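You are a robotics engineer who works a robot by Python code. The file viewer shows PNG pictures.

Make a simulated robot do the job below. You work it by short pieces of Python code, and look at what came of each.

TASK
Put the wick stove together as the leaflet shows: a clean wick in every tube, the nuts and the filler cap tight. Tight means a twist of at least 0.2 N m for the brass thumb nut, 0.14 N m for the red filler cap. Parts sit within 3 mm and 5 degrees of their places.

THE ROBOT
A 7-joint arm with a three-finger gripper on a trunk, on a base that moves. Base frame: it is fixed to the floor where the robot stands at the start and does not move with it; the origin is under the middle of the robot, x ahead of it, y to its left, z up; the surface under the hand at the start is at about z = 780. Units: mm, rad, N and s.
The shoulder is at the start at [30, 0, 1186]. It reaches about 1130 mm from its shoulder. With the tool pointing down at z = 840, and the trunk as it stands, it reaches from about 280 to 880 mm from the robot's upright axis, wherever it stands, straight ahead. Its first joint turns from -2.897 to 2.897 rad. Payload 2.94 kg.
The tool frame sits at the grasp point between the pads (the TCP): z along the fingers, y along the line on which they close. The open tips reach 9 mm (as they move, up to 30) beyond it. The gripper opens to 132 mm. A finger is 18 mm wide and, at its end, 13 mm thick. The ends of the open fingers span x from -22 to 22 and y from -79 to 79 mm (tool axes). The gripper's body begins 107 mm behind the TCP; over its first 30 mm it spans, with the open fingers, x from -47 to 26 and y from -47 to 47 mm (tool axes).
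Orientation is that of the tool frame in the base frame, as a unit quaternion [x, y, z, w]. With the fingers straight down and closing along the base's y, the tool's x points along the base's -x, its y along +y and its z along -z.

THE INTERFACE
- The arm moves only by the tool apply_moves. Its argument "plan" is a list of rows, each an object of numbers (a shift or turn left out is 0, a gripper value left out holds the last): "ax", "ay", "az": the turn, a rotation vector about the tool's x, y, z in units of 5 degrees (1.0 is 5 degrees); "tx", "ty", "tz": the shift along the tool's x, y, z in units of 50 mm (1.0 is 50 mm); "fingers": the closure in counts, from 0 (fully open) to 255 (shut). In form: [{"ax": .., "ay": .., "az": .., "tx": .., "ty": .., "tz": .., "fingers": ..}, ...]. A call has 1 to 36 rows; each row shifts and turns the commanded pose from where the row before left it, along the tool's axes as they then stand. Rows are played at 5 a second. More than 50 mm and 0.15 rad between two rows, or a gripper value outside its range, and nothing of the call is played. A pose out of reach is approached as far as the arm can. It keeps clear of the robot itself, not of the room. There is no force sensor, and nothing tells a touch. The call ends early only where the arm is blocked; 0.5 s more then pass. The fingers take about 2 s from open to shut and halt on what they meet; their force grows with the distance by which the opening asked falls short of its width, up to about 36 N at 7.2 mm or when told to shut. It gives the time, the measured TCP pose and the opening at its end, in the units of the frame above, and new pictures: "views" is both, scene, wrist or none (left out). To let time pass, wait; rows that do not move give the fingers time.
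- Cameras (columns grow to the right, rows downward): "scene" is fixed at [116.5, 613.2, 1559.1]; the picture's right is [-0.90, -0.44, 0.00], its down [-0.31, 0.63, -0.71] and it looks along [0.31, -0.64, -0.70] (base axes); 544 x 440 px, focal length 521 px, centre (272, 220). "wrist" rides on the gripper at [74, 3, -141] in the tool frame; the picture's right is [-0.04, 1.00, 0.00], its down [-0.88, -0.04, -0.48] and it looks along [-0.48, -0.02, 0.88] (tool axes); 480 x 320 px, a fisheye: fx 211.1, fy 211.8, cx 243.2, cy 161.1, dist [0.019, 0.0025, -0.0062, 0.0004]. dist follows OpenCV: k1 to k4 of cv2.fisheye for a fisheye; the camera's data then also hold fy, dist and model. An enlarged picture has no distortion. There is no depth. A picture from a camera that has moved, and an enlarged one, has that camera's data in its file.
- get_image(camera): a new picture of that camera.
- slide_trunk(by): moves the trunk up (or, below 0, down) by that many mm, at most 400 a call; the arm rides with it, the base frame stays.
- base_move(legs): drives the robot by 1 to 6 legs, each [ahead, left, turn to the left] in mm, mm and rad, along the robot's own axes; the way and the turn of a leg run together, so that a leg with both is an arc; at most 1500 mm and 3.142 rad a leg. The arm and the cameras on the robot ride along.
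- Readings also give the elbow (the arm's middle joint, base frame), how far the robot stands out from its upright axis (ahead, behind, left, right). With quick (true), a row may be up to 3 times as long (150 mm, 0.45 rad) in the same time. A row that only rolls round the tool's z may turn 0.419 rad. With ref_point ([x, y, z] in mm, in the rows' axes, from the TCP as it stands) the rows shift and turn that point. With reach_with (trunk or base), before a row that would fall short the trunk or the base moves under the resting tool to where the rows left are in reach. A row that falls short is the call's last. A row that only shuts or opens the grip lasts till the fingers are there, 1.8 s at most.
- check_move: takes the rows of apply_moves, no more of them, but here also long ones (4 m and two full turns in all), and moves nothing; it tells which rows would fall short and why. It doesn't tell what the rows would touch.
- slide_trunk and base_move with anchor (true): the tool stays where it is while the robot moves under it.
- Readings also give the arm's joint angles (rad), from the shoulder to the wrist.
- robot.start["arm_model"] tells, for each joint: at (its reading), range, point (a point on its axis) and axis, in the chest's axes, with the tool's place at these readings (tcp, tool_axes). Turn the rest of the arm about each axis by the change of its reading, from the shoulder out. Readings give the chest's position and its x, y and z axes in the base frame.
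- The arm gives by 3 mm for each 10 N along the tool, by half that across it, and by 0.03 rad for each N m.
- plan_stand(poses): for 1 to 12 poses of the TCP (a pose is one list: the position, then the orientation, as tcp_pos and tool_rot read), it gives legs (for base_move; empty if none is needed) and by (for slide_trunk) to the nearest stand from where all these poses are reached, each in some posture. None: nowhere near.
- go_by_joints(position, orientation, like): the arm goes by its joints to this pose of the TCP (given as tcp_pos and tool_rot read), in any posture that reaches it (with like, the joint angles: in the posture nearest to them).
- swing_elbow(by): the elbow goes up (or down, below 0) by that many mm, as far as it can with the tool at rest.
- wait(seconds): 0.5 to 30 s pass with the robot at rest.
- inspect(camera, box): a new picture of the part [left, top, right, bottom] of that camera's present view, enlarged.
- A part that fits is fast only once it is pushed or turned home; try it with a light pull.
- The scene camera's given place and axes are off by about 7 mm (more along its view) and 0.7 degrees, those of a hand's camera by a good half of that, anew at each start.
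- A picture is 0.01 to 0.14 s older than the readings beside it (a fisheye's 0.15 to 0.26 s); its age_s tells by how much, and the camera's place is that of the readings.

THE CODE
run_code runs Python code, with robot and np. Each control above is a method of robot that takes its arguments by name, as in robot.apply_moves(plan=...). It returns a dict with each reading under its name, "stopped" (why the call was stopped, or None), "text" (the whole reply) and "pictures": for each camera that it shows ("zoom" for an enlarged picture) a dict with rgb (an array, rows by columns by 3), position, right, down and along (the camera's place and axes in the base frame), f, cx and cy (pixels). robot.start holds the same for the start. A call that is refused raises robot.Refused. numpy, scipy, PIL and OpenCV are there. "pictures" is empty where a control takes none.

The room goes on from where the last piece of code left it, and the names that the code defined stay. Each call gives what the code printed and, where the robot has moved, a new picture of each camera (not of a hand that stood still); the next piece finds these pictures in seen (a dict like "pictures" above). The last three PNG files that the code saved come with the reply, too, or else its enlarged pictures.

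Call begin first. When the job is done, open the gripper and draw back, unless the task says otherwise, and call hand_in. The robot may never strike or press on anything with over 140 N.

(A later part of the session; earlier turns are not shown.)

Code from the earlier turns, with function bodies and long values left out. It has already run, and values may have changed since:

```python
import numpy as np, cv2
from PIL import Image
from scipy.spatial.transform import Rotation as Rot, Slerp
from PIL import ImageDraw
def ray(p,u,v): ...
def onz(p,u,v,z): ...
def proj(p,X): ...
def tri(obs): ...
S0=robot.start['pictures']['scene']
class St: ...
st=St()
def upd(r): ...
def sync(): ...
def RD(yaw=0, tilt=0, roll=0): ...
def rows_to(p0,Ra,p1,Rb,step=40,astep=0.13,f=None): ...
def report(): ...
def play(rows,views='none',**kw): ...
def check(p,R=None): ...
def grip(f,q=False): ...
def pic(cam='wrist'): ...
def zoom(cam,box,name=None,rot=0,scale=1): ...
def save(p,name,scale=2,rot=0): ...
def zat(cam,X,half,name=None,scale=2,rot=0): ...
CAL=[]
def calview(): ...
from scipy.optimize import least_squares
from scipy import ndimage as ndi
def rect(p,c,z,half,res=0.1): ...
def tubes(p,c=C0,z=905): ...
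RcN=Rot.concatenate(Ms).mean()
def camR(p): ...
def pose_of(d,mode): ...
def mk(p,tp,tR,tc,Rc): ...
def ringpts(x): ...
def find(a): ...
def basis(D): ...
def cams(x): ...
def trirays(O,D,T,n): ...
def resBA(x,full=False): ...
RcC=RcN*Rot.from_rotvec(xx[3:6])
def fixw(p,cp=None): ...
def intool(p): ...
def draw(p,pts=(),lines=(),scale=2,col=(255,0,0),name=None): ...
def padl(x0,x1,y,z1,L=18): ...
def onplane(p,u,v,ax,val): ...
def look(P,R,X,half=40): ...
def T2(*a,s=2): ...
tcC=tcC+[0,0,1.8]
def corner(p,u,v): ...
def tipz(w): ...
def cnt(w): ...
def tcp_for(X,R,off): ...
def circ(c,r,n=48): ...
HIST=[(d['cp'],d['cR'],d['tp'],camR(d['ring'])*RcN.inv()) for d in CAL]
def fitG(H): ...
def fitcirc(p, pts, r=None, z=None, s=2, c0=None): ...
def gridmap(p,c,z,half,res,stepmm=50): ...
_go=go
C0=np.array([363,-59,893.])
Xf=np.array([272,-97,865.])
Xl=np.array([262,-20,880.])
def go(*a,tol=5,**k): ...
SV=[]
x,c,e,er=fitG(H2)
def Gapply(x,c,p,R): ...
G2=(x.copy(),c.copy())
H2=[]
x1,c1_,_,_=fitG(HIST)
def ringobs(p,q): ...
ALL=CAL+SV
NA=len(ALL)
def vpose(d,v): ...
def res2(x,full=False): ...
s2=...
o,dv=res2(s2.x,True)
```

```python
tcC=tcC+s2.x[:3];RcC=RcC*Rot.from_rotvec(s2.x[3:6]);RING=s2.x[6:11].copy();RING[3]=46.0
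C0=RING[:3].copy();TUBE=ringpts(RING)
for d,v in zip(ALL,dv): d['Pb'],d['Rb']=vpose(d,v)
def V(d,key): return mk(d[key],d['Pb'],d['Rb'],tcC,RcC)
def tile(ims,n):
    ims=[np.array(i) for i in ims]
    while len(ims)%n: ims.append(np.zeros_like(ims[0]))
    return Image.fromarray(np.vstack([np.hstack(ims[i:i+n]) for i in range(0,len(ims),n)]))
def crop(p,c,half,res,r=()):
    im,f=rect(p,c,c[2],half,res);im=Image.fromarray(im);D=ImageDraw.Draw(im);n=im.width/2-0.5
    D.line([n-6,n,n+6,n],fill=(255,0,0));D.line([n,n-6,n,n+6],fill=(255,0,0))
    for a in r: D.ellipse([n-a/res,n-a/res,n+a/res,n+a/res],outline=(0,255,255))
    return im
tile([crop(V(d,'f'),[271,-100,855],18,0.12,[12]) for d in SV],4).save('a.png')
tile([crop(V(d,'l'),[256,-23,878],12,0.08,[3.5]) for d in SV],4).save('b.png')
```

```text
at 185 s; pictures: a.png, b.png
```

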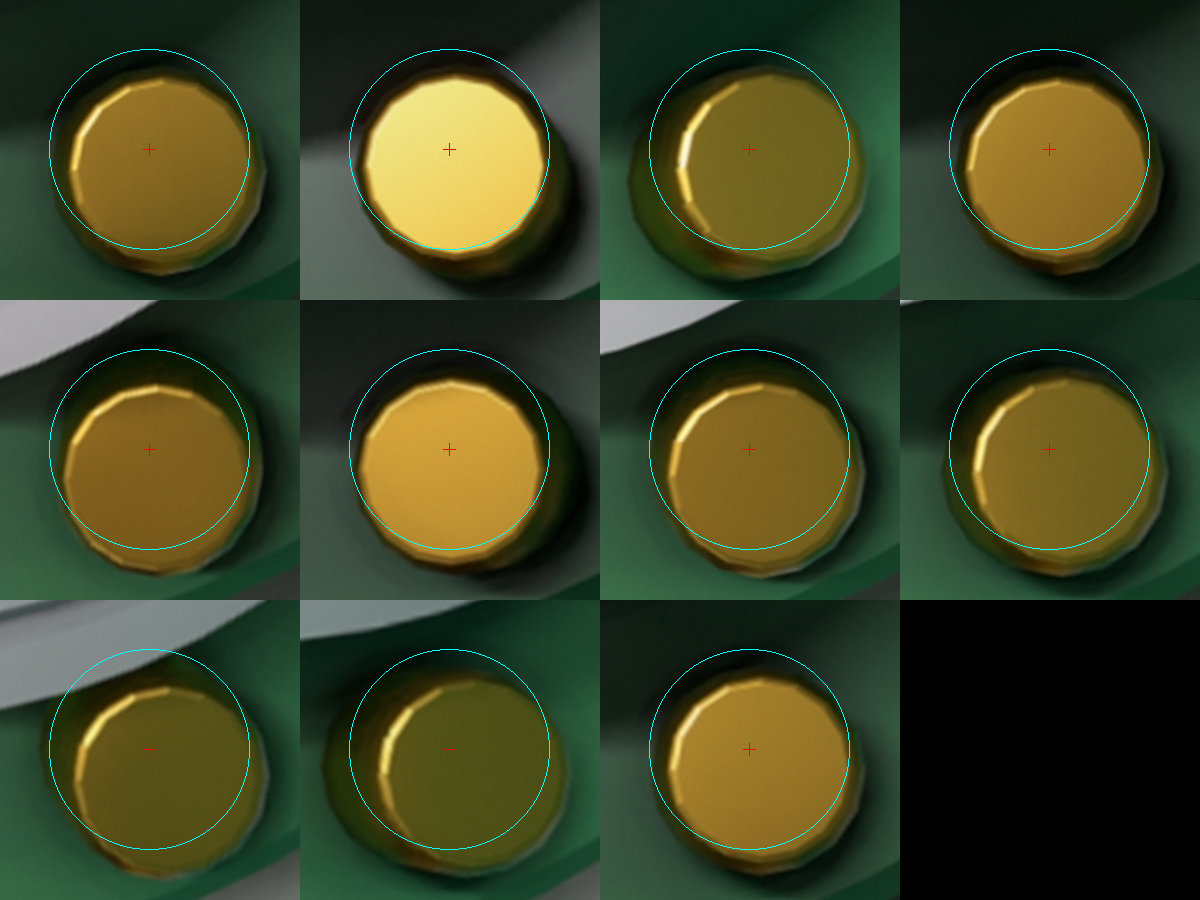

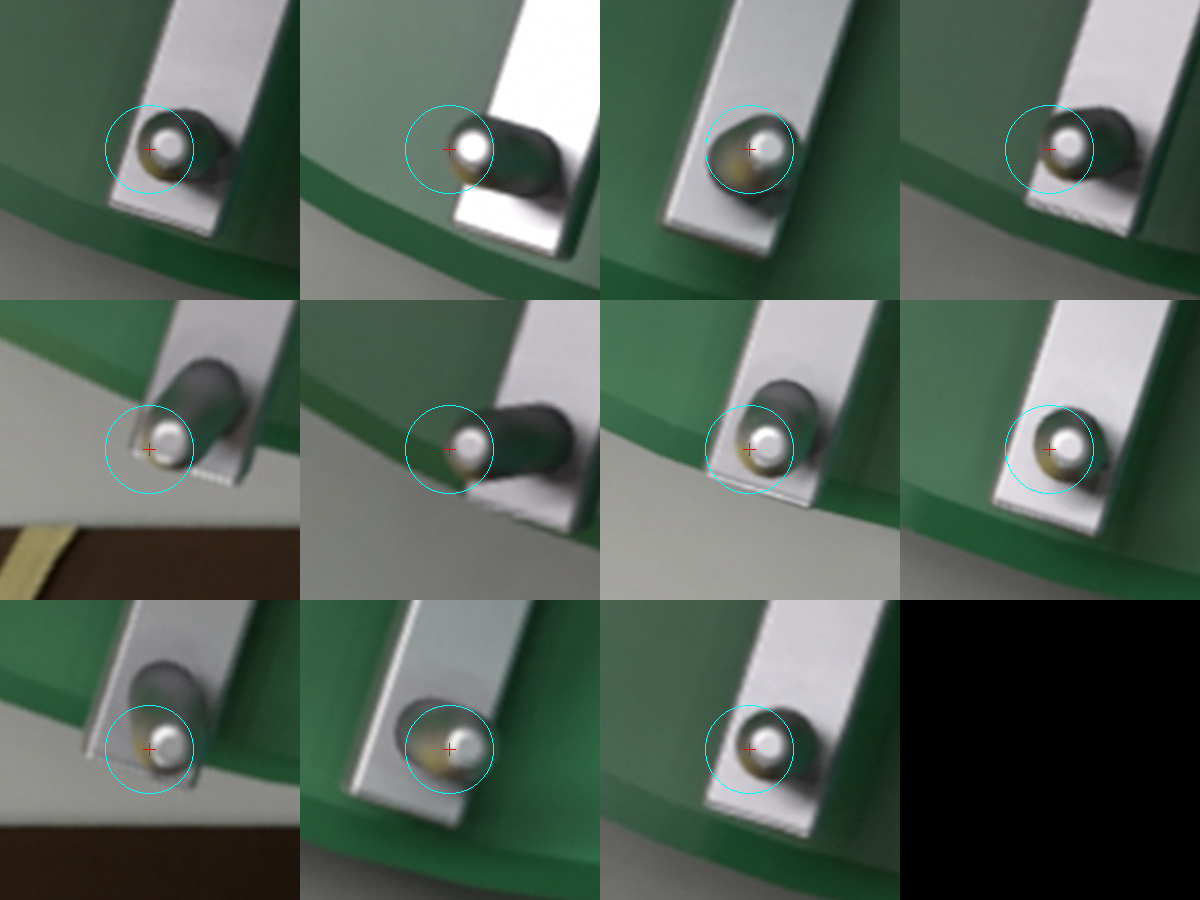

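```python
def tri_crop(views,c,half,res,picks):
    n=int(2*half/res);ob=[]
    for i,(u,v) in picks.items():
        X=np.array([c[0]-(v-n/2+0.5)*res,c[1]-(u-n/2+0.5)*res,c[2]]);ob.append((views[i],*proj(views[i],X)[0]))
    return tri(ob)
Vf=[V(d,'f') for d in SV];Vl=[V(d,'l') for d in SV]
FIL,e=tri_crop(Vf,[271,-100,855],18,0.12,dict(enumerate([(163,168),(155,164),(171,165),(158,169),(156,178),(151,172),(162,174),(166,169),(169,180),(174,171),(162,168)])));print('filler',FIL,e)
PIN,e=tri_crop(Vl,[256,-23,878],12,0.08,dict(enumerate([(167,147),(173,147),(165,147),(169,146),(167,142),(171,144),(167,144),(166,146),(167,146),(164,147),(167,146)])));print('pin',PIN,e)
print('pin base',tri_crop(Vl,[256,-23,878],12,0.08,{0:(184,147),1:(226,162),2:(143,162),4:(208,94),5:(238,139),8:(165,98),9:(130,133)}))
print(FIL-C0,np.hypot(*(FIL-C0)[:2]),PIN-C0,np.hypot(*(PIN-C0)[:2]))
POST=np.array([[C0[0]+97*np.cos(a),C0[1]+97*np.sin(a),1025] for a in np.radians([0,120,240])])
VW=[V(d,'wide') for d in CAL]
sel=[0,2,4,7,9,13]
tile([crop(VW[i],P,20,0.2,[7]) for P in POST for i in sel],6).save('a.png')
```

```text
filler [ 268.66 -101.1   858.97] [0.08, 0.14, 0.09, 0.1, 0.2, 0.26, 0.11, 0.01, 0.23, 0.02, 0.08]
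pin [256.25 -24.37 877.28] [0.07, 0.23, 0.02, 0.04, 0.19, 0.15, 0.05, 0.04, 0.22, 0.12, 0.03]
pin base (array([256.12, -24.65, 865.96]), [0.18, 0.14, 0.09, 0.27, 0.18, 0.19, 0.09])
[-94.04 -41.7  -34.16] 102.87439819290282 [-106.46   35.03  -15.85] 112.07316396459116
at 185 s; pictures: a.png
```

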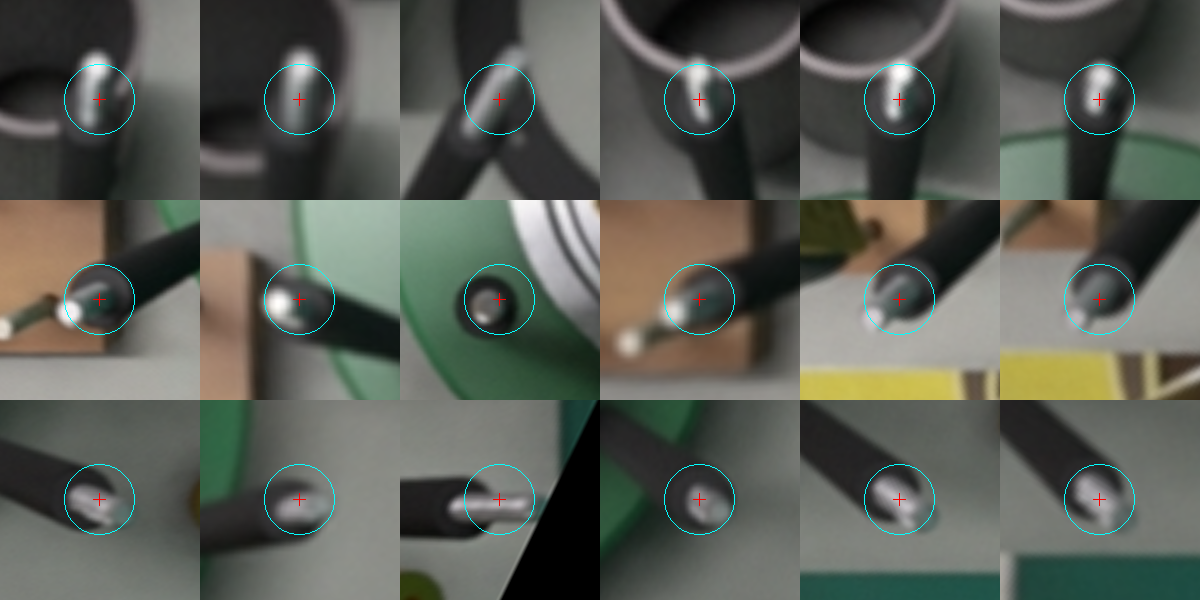

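```python
def cam(p):
    return mk(p,p['cp'],camR(p)*RcN.inv(),tcC,RcC)
def wz(X,half,name=None): return cam(zat('wrist',X,half,name))
Xw=np.array([297,197,840.])
WV=[]
for P,R in [([330,197,1000],RD(0)),([260,140,1090],RD(0)),([300,270,980],RD(0)),([300,230,1000],RD(90)),([280,200,1000],RD(-70)),([400,197,1020],RD(0))]:
    go(P,R,hold=3,q=True); WV.append(wz(Xw,75))
tile([crop(p,Xw,115,0.4) for p in WV],3).save('a.png')
Vr=[V(d,'ring') for d in SV]
tile([crop(Vr[i],[C0[0],C0[1],890],90,0.25,[80,70,60,30]) for i in (0,10)],2).save('b.png')
SZ=zoom('scene',[255,160,375,257],'c.png',0,2)
```

```text
at 201 s; pictures: scene, wrist, a.png, b.png, c.png
```

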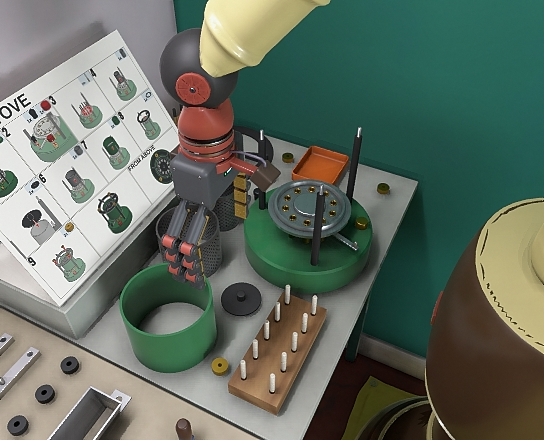

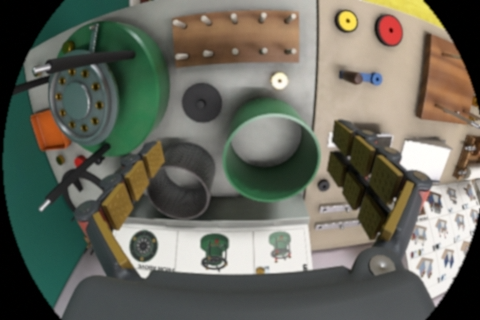

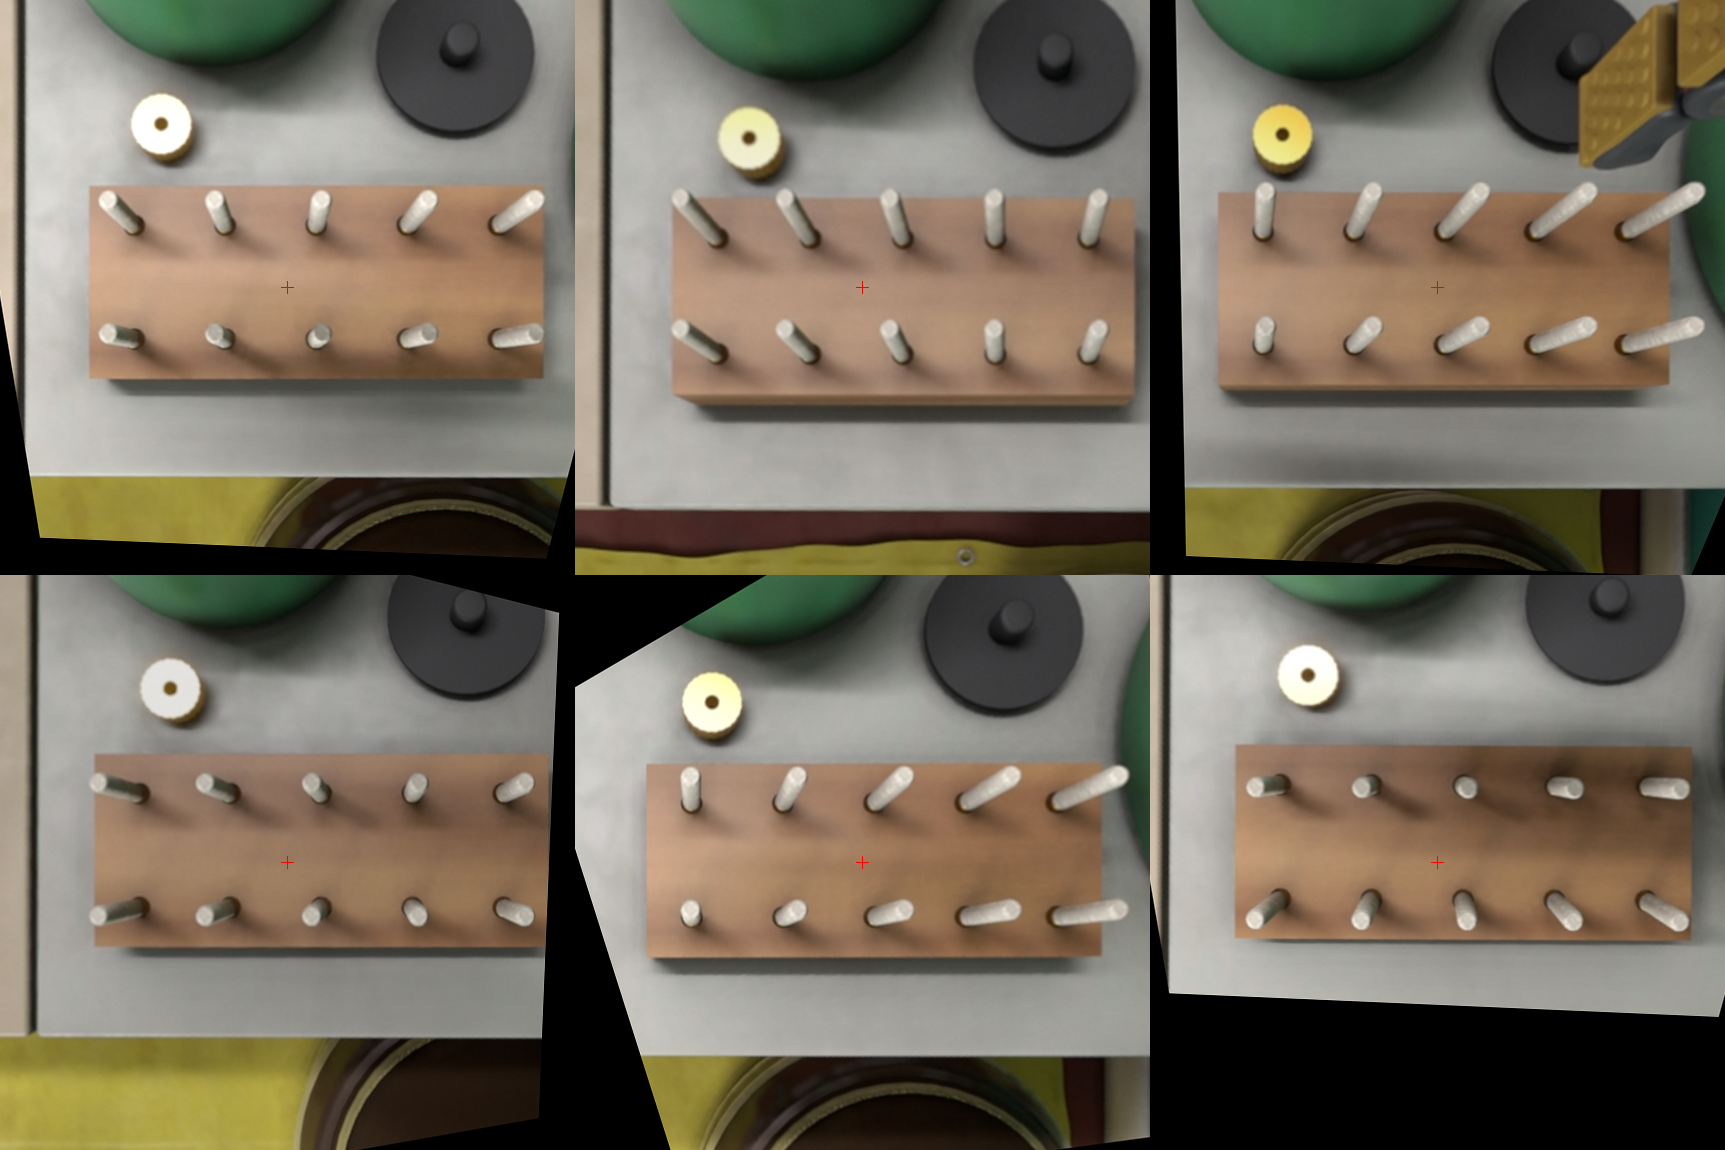

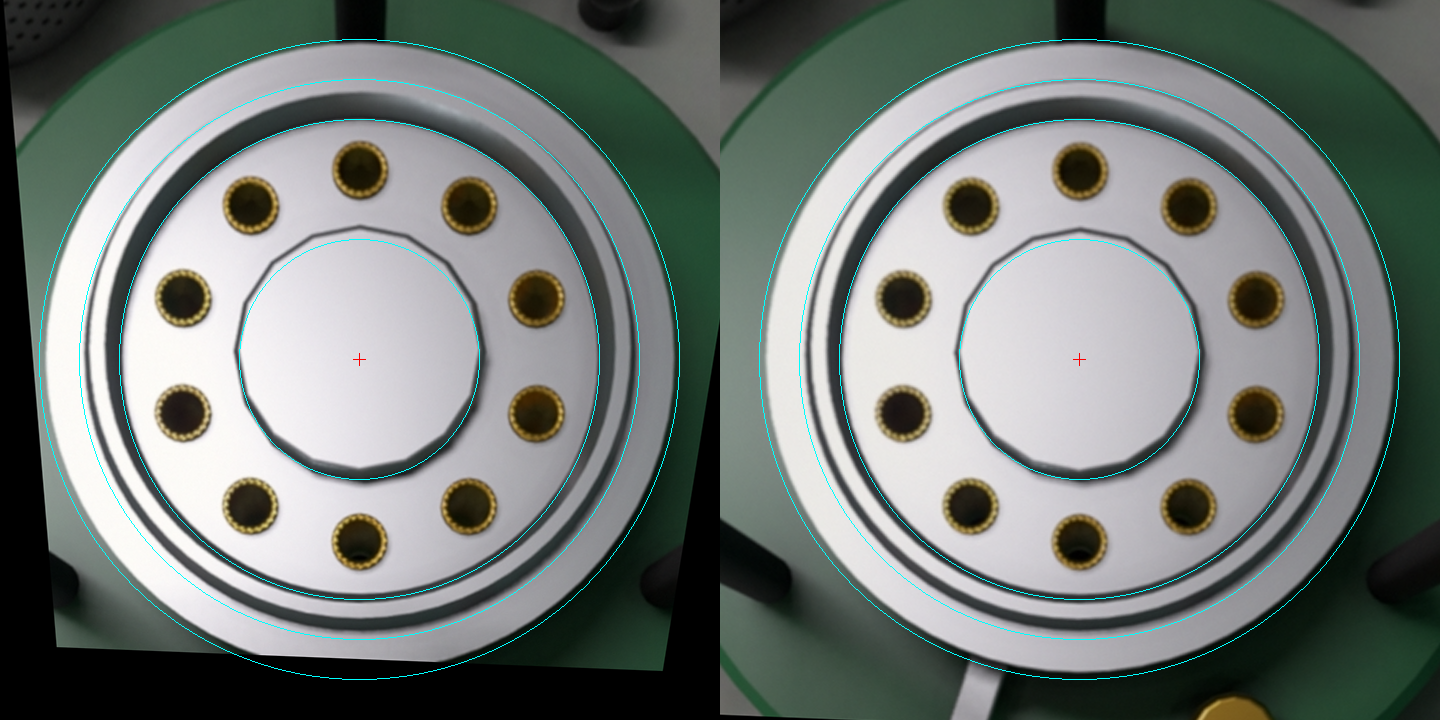

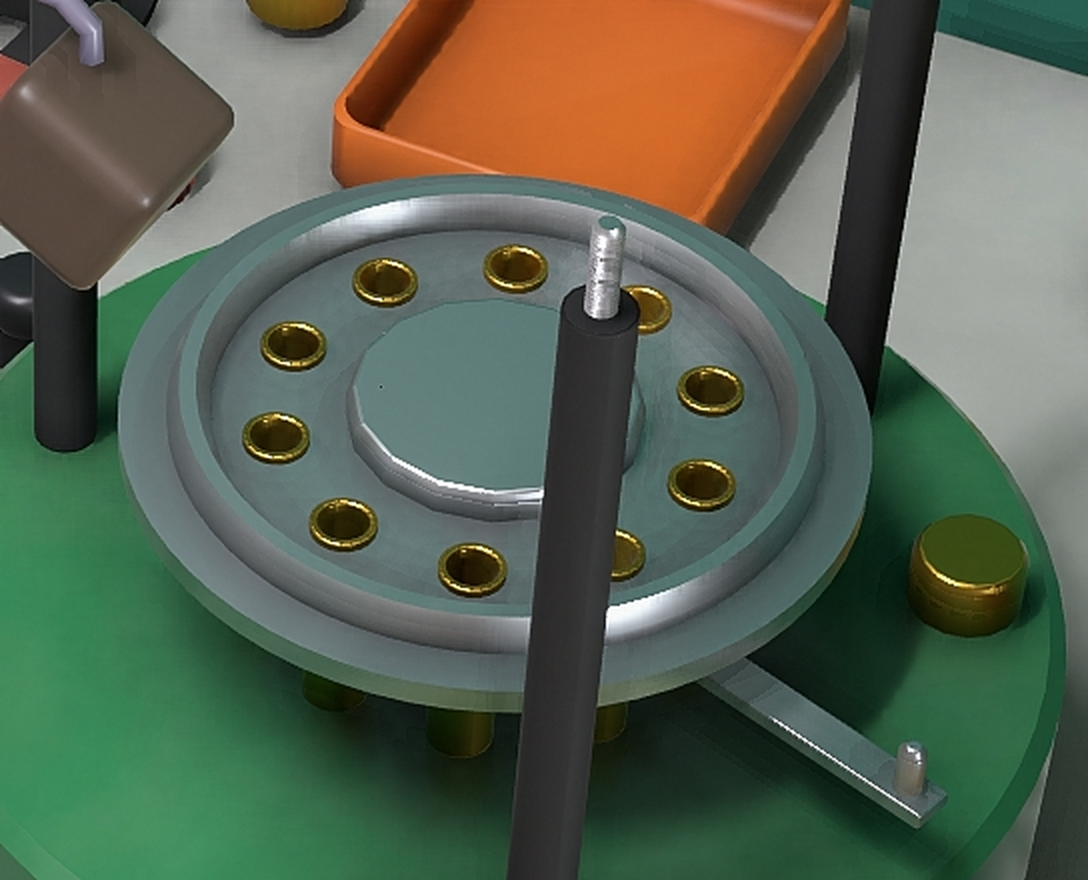

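```python
def tc_(picks): return tri_crop(WV,Xw,115,0.4,picks)
U={0:[108,214,321,428,534],5:[106,211,317,423,529],2:[116,224,332,439,547],3:[99,205,311,417,523],4:[116,222,329,437,544]}
Vv={0:(200,333),5:(212,345),2:(192,327),3:(208,341),4:(200,334)}
WT=[]
for r_ in (0,1):
    for j in range(5):
        X,e=tc_({i:(U[i][j],Vv[i][r_]) for i in U});WT.append(X);print(X,e)
WT=np.array(WT)
print('block corner',tc_({0:(90,186),1:(97,198),2:(68,192),3:(95,179),4:(72,189),5:(86,169)}))
print('block corner2',tc_({0:(543,378),2:(519,384),4:(526,380),5:(541,364)}))
NUT3,e=tc_({0:(161,124),1:(174,138),2:(132,134),3:(170,113),4:(137,127),5:(158,100)});print('nut',NUT3,e)
print('spreader knob top',tc_({0:(460,39),1:(479,50),3:(469,32),4:(440,42),5:(460,22)}))
print('spreader disc',tc_({0:(455,54),1:(480,68),3:(466,42),4:(429,56),5:(455,28)}))
go([420,330,1150],RD(0),hold=2)
SA=zoom('scene',[215,275,345,420],'a.png',0,2)
SB=zoom('scene',[245,115,405,245],'b.png',0,2)
SC=zoom('scene',[255,160,375,257],'c.png',0,2)
```

```text
[327.37 265.19 858.52] [0.95, 0.06, 0.96, 0.61, 0.23]
[327.27 225.37 859.07] [0.94, 0.3, 0.68, 0.56, 0.35]
[327.15 185.48 859.7 ] [1.06, 0.42, 0.54, 0.56, 0.38]
[327.04 145.76 860.27] [1.16, 0.54, 0.59, 0.61, 0.32]
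[326.91 106.34 860.96] [0.96, 0.6, 0.39, 0.61, 0.37]
[277.29 265.25 858.11] [0.97, 0.13, 0.77, 0.47, 0.35]
[277.29 225.36 858.73] [0.95, 0.32, 0.47, 0.4, 0.44]
[277.28 185.44 859.42] [1.07, 0.42, 0.32, 0.43, 0.48]
[277.28 145.7  860.04] [1.16, 0.51, 0.4, 0.54, 0.47]
[277.27 106.26 860.77] [0.97, 0.55, 0.2, 0.56, 0.52]
block corner (array([345.32, 285.2 , 807.56]), [0.97, 1.31, 1.84, 1.03, 0.51, 0.3])
block corner2 (array([260.33,  85.29, 810.38]), [1.05, 1.02, 0.35, 0.58])
nut [377.83 255.92 792.76] [0.79, 1.61, 1.95, 1.02, 0.32, 0.27]
spreader knob top (array([412.28, 118.88, 801.59]), [1.14, 0.98, 0.48, 0.6, 0.79])
spreader disc (array([412.68, 117.65, 785.79]), [0.89, 1.32, 0.99, 0.77, 0.56])
t=203.1 p=[ 419.7  329.7 1150.1] err=[-0.3 -0.3  0.1] rerr=[-0.11  0.23 -0.11] w=131.9 q=[-0.58  0.23  0.36  1.45  0.    1.1   0.58] stop=None
at 203 s; pictures: scene, wrist, a.png, b.png, c.png
```

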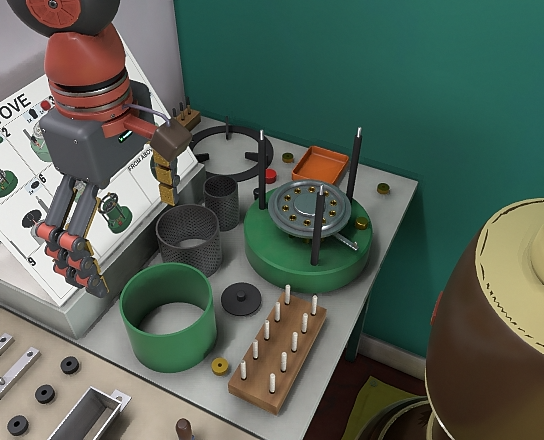

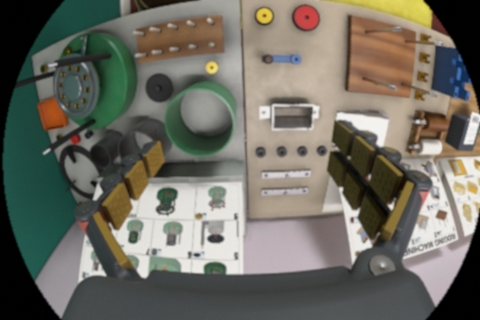

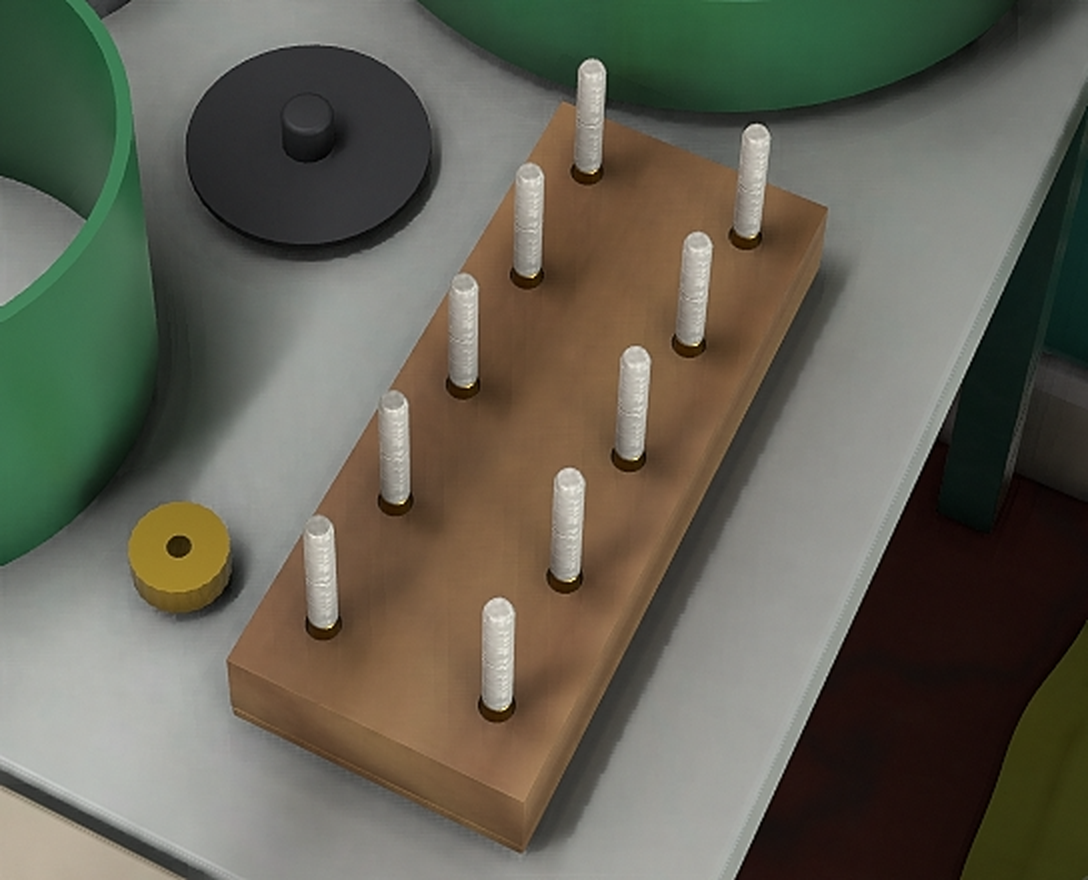

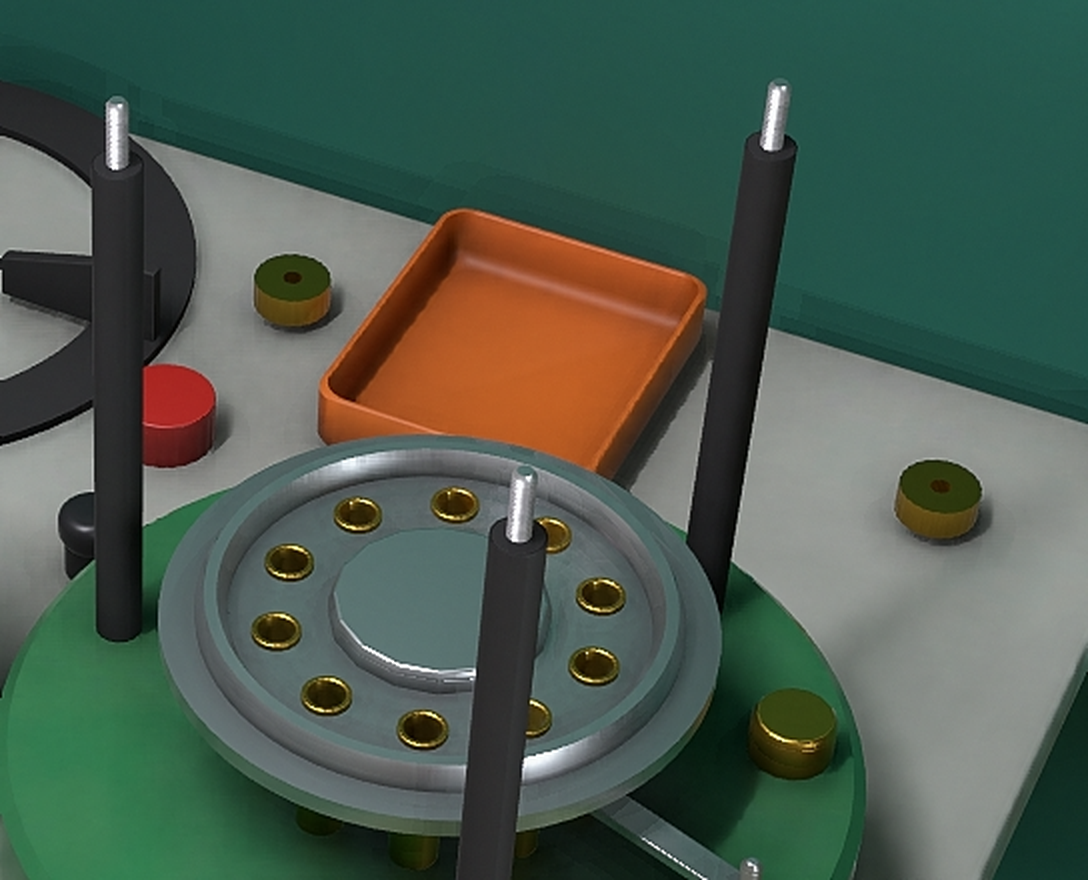

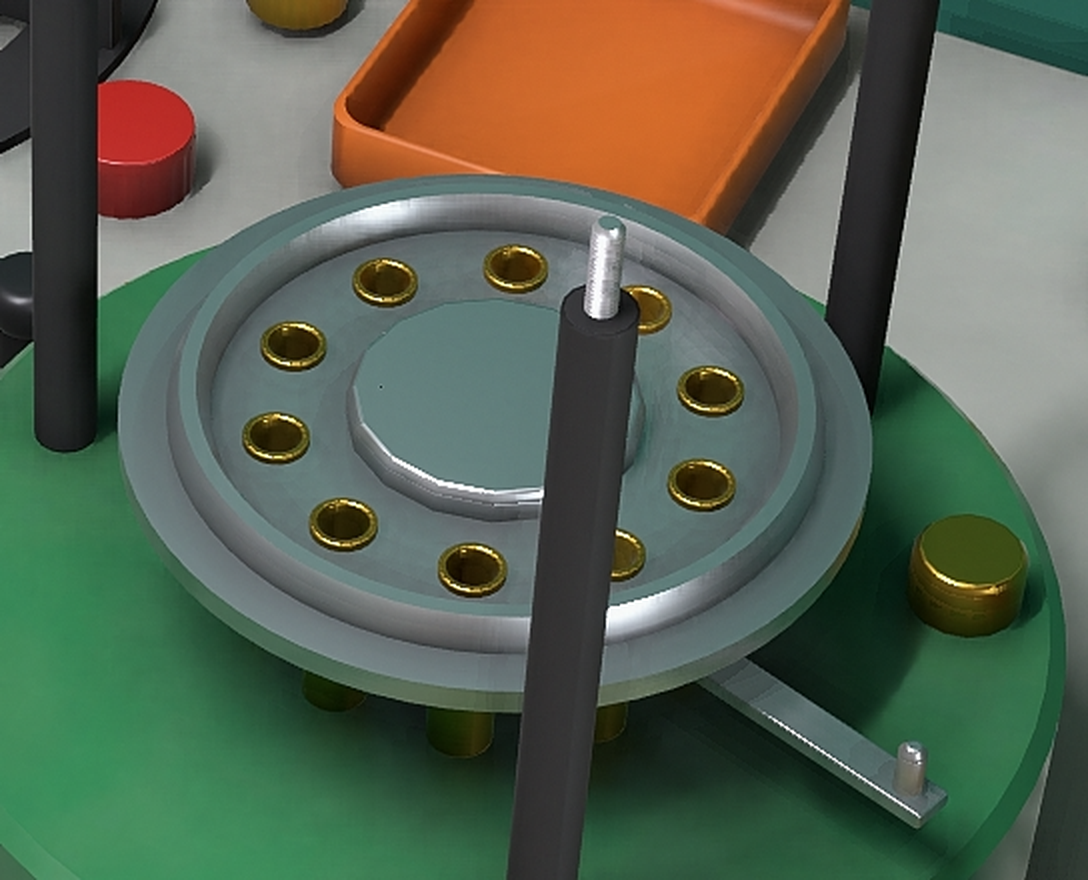

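```python
WICK=np.array([[x,265.3-40*j,858.] for x in (327.3,277.3) for j in range(5)])
def scam(p,x=None):
    x=SX if x is None else x
    q=dict(p);M=(Rot.from_rotvec(x[3:6])*camR(S0)).as_matrix();q['position']=S0['position']+x[:3];q['right'],q['down'],q['along']=M.T;return q
def posts(r,z): return np.array([[C0[0]+r*np.cos(a+RING[4]),C0[1]+r*np.sin(a+RING[4]),z] for a in np.radians([0,120,240])])
def sres(x):
    o=[]
    def add(p,X,uv,w=1): o.append(((proj(scam(p,x),X)-np.array(uv,float)/2)*900/p['f']*w).ravel())
    add(SC,TUBE[[0,1,2,3,5,6,8,9]],[(293.5,345.5),(276.5,437.5),(343.5,523.5),(472.5,569.5),(701.5,484.5),(711,391),(516,268.5),(385.5,282.5)],3)
    add(SC,[FIL,PIN],[(972,550),(913,746)],3)
    W=WICK+[x[9],x[10],x[11]]
    add(SA,W,[(319,524),(393,399),(462,282),(529,171),(592,67),(498,606),(568,476),(635,355),(697,240),(757,132)],3)
    add(SA,np.array([[345.3,285.3,808],[260.3,285.3,808],[260.3,85.3,808],[345.3,85.3,808]])+[x[9],x[10],x[12]],[(227,661),(526,801),(828,209),(563,101)],1)
    add(SB,posts(x[6],x[7]),[(117,101),(526,471),(779,84)],3)
    add(SB,posts(x[6],x[8]),[(117,163),(519,536),(771,147)],2)
    o.append(x[9:13]/[0.5,0.5,1,1]);o.append(x[:3]/10)
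    return np.concatenate(o)
ss=least_squares(sres,np.r_[np.zeros(6),100,1031,1016,0,0,0,0],x_scale=[1,1,1,.001,.001,.001]+[1]*7);SX=ss.x
print(SX[:3],np.degrees(SX[3:6]),SX[6:]);print(ss.fun)
def sz(X,half,name=None):
    u,v=proj(scam(S0),X)[0];hx=half;hy=half*440/544;u=np.clip(u,hx,544-hx);v=np.clip(v,hy,440-hy)
    return scam(zoom('scene',[round(u-hx),round(v-hy),round(u+hx),round(v+hy)],name,0,2))
q=scam(SC)
def vertz(p,u,v,xy):
    o,d=ray(p,u,v);t=(np.array(xy[:2])-o[:2])@d[:2]/(d[:2]@d[:2]);X=o+t*d;return X
print('post0 base front',vertz(q,65/2,452/2,posts(SX[6],0)[0][:2]+7*np.array([-0.46,0.89])))
dn=(S0['position']-FIL)[:2];dn/=np.linalg.norm(dn)
print('neck base front',vertz(q,960/2,636/2,FIL[:2]+12.5*dn))
dn=(S0['position']-C0)[:2];dn/=np.linalg.norm(dn)
for n,(u,v),r in [('plate top',(480,692),78),('plate bot',(480,711),78),('wall top in',(480,603),62),('wall top out',(480,616),66),('wall base out',(480,651),68),('boss top',(485,489),29.5),('boss base',(485,520),31)]:
    print(n,vertz(q,u/2,v/2,C0[:2]+r*dn))
print('cap',onz(scam(SB),168/2,397/2,796),'nuts',onz(scam(SB),292/2,277/2,793),onz(scam(SB),940/2,486/2,793),onz(scam(SA),179/2,546/2,793))
```

```text
[-2.67  1.32  2.93] [-0.33  0.49  0.16] [ 100.05 1031.7  1011.87    1.2     0.47   -0.04   -0.07]
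[ 0.2  -0.09 -0.18 -0.16 -0.12  0.03 -0.25 -0.31 -0.14 -0.15 -0.32 -0.23 -0.19  0.02 -0.06 -0.28 -0.49 -0.06 -0.02  1.09 -1.04 -0.37 -0.07 -0.29  1.24 -0.52
  0.68  0.07  0.27  0.11  0.19  0.53  0.87  0.51  0.34 -0.27  0.65  0.12 -0.45  0.27 -0.7  -0.66 -1.29  0.09 -0.58 -0.02 -0.61  0.36  0.15  0.3  -1.13 -0.11
  1.16 -0.12  0.23  0.64 -0.56 -0.39 -0.07 -0.31  2.41  0.93 -0.04 -0.07 -0.27  0.13  0.29]
post0 base front [459.73 -53.25 845.34]
neck base front [265.04 -89.09 845.53]
plate top [334.1   13.19 891.35]
plate bot [333.8   13.09 885.96]
wall top in [341.    -1.32 899.85]
wall top out [339.42   2.36 900.27]
wall base out [338.19   4.04 892.52]
boss top [353.1  -31.5  899.73]
boss base [352.1  -30.27 892.49]
cap [ 523.66 -213.82  796.  ] nuts [ 515.95 -296.31  793.  ] [ 276.46 -292.86  793.  ] [378.43 256.35 793.  ]
at 203 s; pictures: none, as the robot has not moved
```

```python
SS=scam(S0)
def grid_tool(p,plane,P,R,rng1,rng2,val=0,step=20,name=None):
    im=Image.fromarray(p['rgb']).resize((1088,880),Image.LANCZOS);D=ImageDraw.Draw(im)
    def pt(a,b): return tuple(proj(p,P+R.apply([a,val,b] if plane=='xz' else [val,a,b]))[0]*2)
    for a in range(rng1[0],rng1[1]+1,step):
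        D.line([pt(a,rng2[0]),pt(a,rng2[1])],fill=(255,255,0));D.text(pt(a,rng2[1]),str(a),fill=(255,0,0))
    for b in range(rng2[0],rng2[1]+1,step):
        D.line([pt(rng1[0],b),pt(rng1[1],b)],fill=(255,255,0));D.text(pt(rng1[1],b),str(b),fill=(255,0,0))
    im.save(name)
Pv=np.array([300,300,1130.])
Ra=RD(30,0,-42)
mid=Pv+Ra.apply([0,0,-130]);dv_=SS['position']-mid;print(Ra.inv().apply(dv_/np.linalg.norm(dv_)))
check(Pv,Ra)
go(Pv,Ra,f=cnt(34),hold=5)
g1=sz(mid,170);grid_tool(g1,'xz',st.cp,st.cR,(-100,120),(-280,40),name='a.png');G1=(g1,st.cp.copy(),st.cR)
Rb=Ra*Rot.from_euler('z',-90,degrees=True)
check(Pv,Rb);go(Pv,Rb,hold=3)
g2=sz(mid,170);grid_tool(g2,'yz',st.cp,st.cR,(-100,100),(-280,40),name='b.png');G2v=(g2,st.cp.copy(),st.cR)
```

```text
[0.01 1.   0.09]
every row is in reach
t=205.6 p=[ 300.5  299.2 1130.9] err=[ 0.5 -0.8  0.9] rerr=[-0.12 -0.06  0.16] w=33.6 q=[-0.3   0.01  0.56  1.74  0.79  1.17 -0.68] stop=None
every row is in reach
t=208.9 p=[ 300.7  299.  1130.5] err=[ 0.7 -1.   0.5] rerr=[-0.16  0.07 -0.1 ] w=33.6 q=[-0.3  -0.06  0.7   1.65  0.78  1.18 -2.23] stop=None
at 209 s; pictures: scene, wrist, a.png, b.png
```

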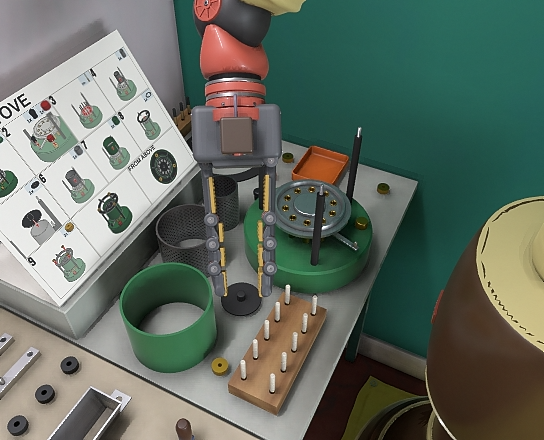

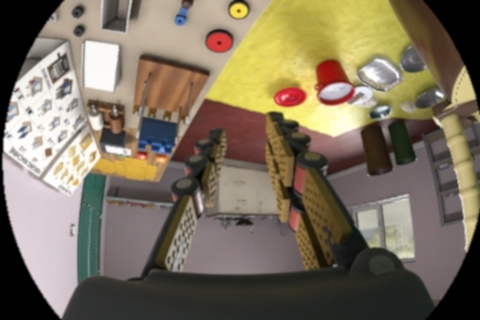

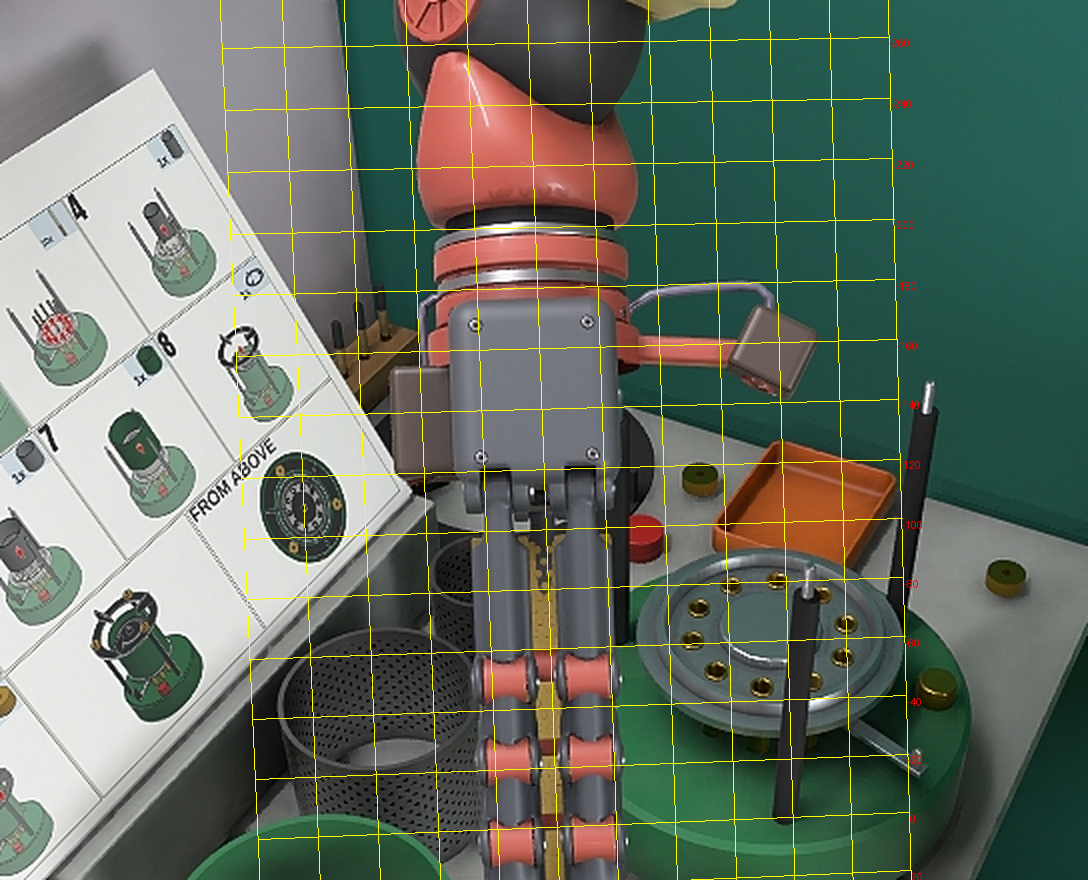

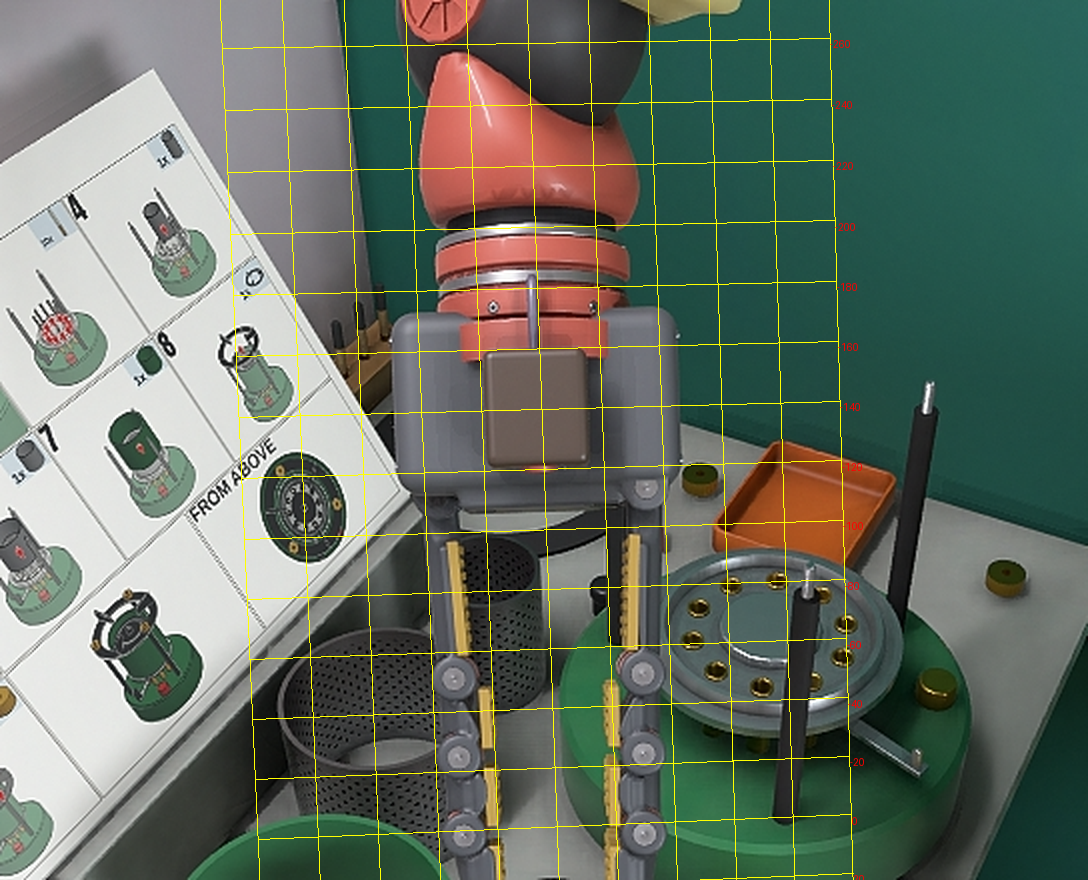

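```python
def boxpts(x0,x1,y0,y1,z0,z1,s=2.5):
    g=[np.linspace(a,b,max(2,int(abs(b-a)/s)+1)) for a,b in((x0,x1),(y0,y1),(z0,z1))]
    P=np.stack(np.meshgrid(*g,indexing='ij'),-1);m=np.ones(P.shape[:3],bool);m[1:-1,1:-1,1:-1]=False
    return P[m]
_hc={}
def handpts(w):
    w=round(w,1)
    if w in _hc: return _hc[w]
    h=w/2;t=tipz(w);parts={}
    def finger(xc,sg):
        L=[boxpts(xc-10,xc+10,h,h+13.5,t-25,t,2),boxpts(xc-11,xc+11,h+1,h+20,t-92,t-26,2)]
        for k in range(8):
            a=(k+.5)/8;yc=(h+13)*(1-a)+36*a;zz=(t-88)*(1-a)-112*a;L.append(boxpts(xc-11,xc+11,yc-8,yc+8,zz-4,zz+4,3))
        P=np.concatenate(L);P[:,1]*=sg;return P
    parts['pair']=np.concatenate([finger(13,1),finger(-13,1)]);parts['thumb']=finger(0,-1)
    parts['body']=np.concatenate([boxpts(-26,26,-47,47,-175,-107,4),boxpts(-47,-26,-25,25,-157,-119,4)])
    parts['cam']=boxpts(26,93,-17,17,-182,-138,4)
    a=np.linspace(0,2*np.pi,48);parts['wrist']=np.concatenate([np.stack([r*np.cos(a),r*np.sin(a),np.full(48,z)],1) for z in range(-320,-160,5) for r in (43 if z<-200 else 34,15)])
    _hc[w]=parts;return parts
def sd_cyl(P,c,r,z0,z1,ri=None):
    rho=np.hypot(P[:,0]-c[0],P[:,1]-c[1]);a=rho-r if ri is None else np.maximum(rho-r,ri-rho);b=np.maximum(z0-P[:,2],P[:,2]-z1)
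    return np.minimum(np.maximum(a,b),0)+np.hypot(np.maximum(a,0),np.maximum(b,0))
def sd_box(P,lo,hi):
    d=np.maximum(np.array(lo)-P,P-np.array(hi));return np.minimum(d.max(1),0)+np.linalg.norm(np.maximum(d,0),axis=1)
POST=posts(100,1032)
ENV={'tank':lambda P:sd_cyl(P,C0,121,780,845.4),'plate':lambda P:sd_cyl(P,C0,78.2,886,892.5),'wall':lambda P:sd_cyl(P,C0,68,892,900,60),'boss':lambda P:sd_cyl(P,C0,31,892,900),
 'table':lambda P:P[:,2]-780,'sidewall':lambda P:P[:,1]+362,'backwall':lambda P:841-P[:,0],'pin':lambda P:sd_cyl(P,PIN,7,860,878),
 'stand':lambda P:sd_box(P,[620,-112,780],[850,330,850]),'leaflet':lambda P:np.maximum(np.maximum(-112-P[:,1],P[:,1]-330),np.maximum((P[:,2]-850-(P[:,0]-625)*1.2)*0.64,P[:,2]-1100))}
for i in range(3):
    ENV[f'post{i}']=(lambda P,i=i:np.minimum(sd_cyl(P,POST[i],7,845,1012),sd_cyl(P,POST[i],3.2,1012,1032)))
def clear(p,R,w,skip=(),n=1,env=None):
    out=[]
    for pn,P in handpts(w).items():
        Q=R.apply(P)+p
        for en,f in (env or ENV).items():
            if en not in skip: out.append((round(float(f(Q).min()),1),pn,en))
    out.sort();return out[0] if n==1 else out[:n]
az=np.degrees(np.arctan2(*(C0-FIL)[1::-1]));print('inward az',az)
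for th in (0,-10,-15,-20,-25,-30,15,25):
    base=az if th<=0 else az-180
    ztip=848.5+23*np.sin(np.radians(abs(th)))
    s_=''
    for ph in range(-70,71,10):
        R=RD(base+ph,th);p=tcp_for([FIL[0],FIL[1],ztip],R,[0,0,29.6]);c=clear(p,R,39,skip=('tank',))
        s_+=f' {ph}:{c[0]}{c[1][0]}{c[2][:2]}'
    print(th,round(ztip,1),s_)
```

```text
inward az 23.911955113549002
0 848.5  -70:-3.5pwa -60:-3.5pwa -50:-3.5pwa -40:-3.5pwa -30:-2.5ppl -20:-2.5ppl -10:-0.8ppl 0:3.3ppl 10:7.7bpo 20:7.5tpl 30:0.8tpl 40:-2.5tpl 50:-2.5tpl 60:-3.5twa 70:-3.5twa
-10 852.5  -70:-3.9pwa -60:-3.9pwa -50:-3.5pwa -40:-3.1ppl -30:-2.7ppl -20:0.0ppl -10:4.7ppl 0:8.5ppl 10:10.5bpo 20:8.7bpo 30:6.5tpl 40:0.1tpl 50:-3.0tpl 60:-5.6bpo 70:-4.5bpo
-15 854.5  -70:-3.5pwa -60:-3.4pwa -50:-3.1ppl -40:-3.1ppl -30:-2.9ppl -20:2.0ppl -10:6.7ppl 0:10.6ppl 10:14.9ppl 20:12.1bpo 30:7.9bpo 40:2.3tpl 50:-2.4tpl 60:-5.5bpo 70:-6.7tpo
-20 856.4  -70:-3.5pwa -60:-3.5pwa -50:-3.2ppl -40:-3.0ppl -30:-1.8ppl -20:4.6ppl -10:8.9ppl 0:12.3ppl 10:16.2ppl 20:16.2tpo 30:10.4tpl 40:3.9tpl 50:-1.3tpl 60:-5.6bpo 70:-6.7tpo
-25 858.2  -70:-3.5pwa -60:-3.1ppl -50:-3.1ppl -40:-2.7ppl -30:1.0ppl -20:5.6ppl -10:9.7ppl 0:13.1ppl 10:16.7ppl 20:16.3tpo 30:12.7tpl 40:5.9tpl 50:-0.4tpl 60:-5.5bpo 70:-6.7tpo
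-30 860.0  -70:-3.8pwa -60:-3.2ppl -50:-3.0ppl -40:-1.7ppl -30:1.5ppl -20:6.1ppl -10:10.0ppl 0:13.3ppl 10:16.8ppl 20:16.6tpo 30:14.1tpl 40:8.3tpl 50:1.7tpl 60:-2.8tpl 70:-7.0tpo
15 854.5  -70:-3.1tpl -60:-3.1tpl -50:-2.4tpl -40:2.3tpl -30:8.5tpl -20:15.0tpl -10:14.2ppo 0:10.6ppl 10:6.7ppl 20:2.0ppl 30:-2.9ppl 40:-3.1ppl 50:-3.1ppl 60:-5.5bpo 70:-6.9ppo
25 858.2  -70:-3.2tpl -60:-3.2tpl -50:-0.4tpl -40:5.9tpl -30:12.7tpl -20:17.7ppo -10:16.7ppl 0:13.1ppl 10:9.7ppl 20:5.6ppl 30:1.0ppl 40:-2.7ppl 50:-3.1ppl 60:-5.5bpo 70:-6.9ppo
at 209 s; pictures: none, as the robot has not moved
```

```python
def edgefit(p,c,r,band=2.0,arcs=((0,360),),fixr=False,sign=0,ch=None,n=120,show=None):
    c=np.array(c,float);r0=r
    for it in range(3):
        a=np.radians(np.concatenate([np.arange(a0,a1,360/n) for a0,a1 in arcs]));rs=np.arange(-band,band+1e-6,0.04)+r
        X=np.stack([c[0]+np.cos(a)[:,None]*rs,c[1]+np.sin(a)[:,None]*rs,np.full((len(a),len(rs)),c[2])],-1)
        uv=proj(p,X.reshape(-1,3)).reshape(len(a),len(rs),2).astype(np.float32)
        im=cv2.remap(p['rgb'].astype(np.float32),uv[...,0]-.5,uv[...,1]-.5,cv2.INTER_CUBIC)
        H,W=p['rgb'].shape[:2];ok=((uv[...,0]>2)&(uv[...,0]<W-2)&(uv[...,1]>2)&(uv[...,1]<H-2)).all(1)
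        g=ndi.gaussian_filter1d(im,4,axis=1,order=1,mode='nearest')
        g=np.linalg.norm(g,axis=2) if ch is None else (g@np.array(ch,float))*(sign if sign else 1)
        k=g.argmax(1);ok&=(k>1)&(k<len(rs)-2);E=X[np.arange(len(a)),k][ok]
        f=lambda x:np.hypot(E[:,0]-x[0],E[:,1]-x[1])-(r0 if fixr else x[2])
        s=least_squares(f,[c[0],c[1],r],loss='cauchy',f_scale=0.12);c[:2]=s.x[:2];r=r0 if fixr else s.x[2];band=max(band*0.7,0.8)
    if show: draw(p,lines=[circ(c,r)],pts=[c],name=show)
    return c,round(float(r),2),round(float(np.mean(np.abs(s.fun)<0.2)*ok.mean()),2)
Rg=RD(0,-12)
go([420,200,1150],RD(0),f=cnt(44));go([500,-212,1100],Rg)
Pg=tcp_for([524,-212.8,786],Rg,[0,0,29.6])
print(clear(Pg,Rg,44,n=4))
go(Pg+[0,0,40],hold=3)
p=wz([524,-212.8,796],35);print(edgefit(p,[523.7,-212.8,795.5],16.8,3,ch=(1,-1,0),sign=-1,arcs=((-110,110),),show='a.png'))
print(onz(p,*proj(p,[523.7-17,-212.8,780])[0],780))
```

```text
t=212.8 p=[ 421.   201.2 1149.7] err=[ 1.   1.2 -0.3] rerr=[ 0.    0.   -0.23] w=43.5 q=[-0.38  0.07  0.43  1.59  0.    1.05  0.38] stop=None
t=216.1 p=[ 500.  -211.  1098.8] err=[ 0.   1.  -1.2] rerr=[-0.09 -0.05 -0.24] w=43.5 q=[ 0.39  0.15  0.49  1.54  0.11  0.77 -0.45] stop=None
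[(1.1, 'pair', 'table'), (3.8, 'thumb', 'table'), (45.2, 'pair', 'tank'), (58.8, 'pair', 'leaflet')]
t=218.2 p=[ 518.  -213.4  855.1] err=[ 0.15 -0.6   0.15] rerr=[-0.09 -0.05 -0.24] w=43.5 q=[ 0.38  0.47  0.67  1.43  0.2   0.38 -0.55] stop=None
(array([ 524.42, -211.74,  795.5 ]), 16.94, 0.97)
[ 506.7 -212.8  780. ]
at 218 s; pictures: scene, wrist, a.png
```

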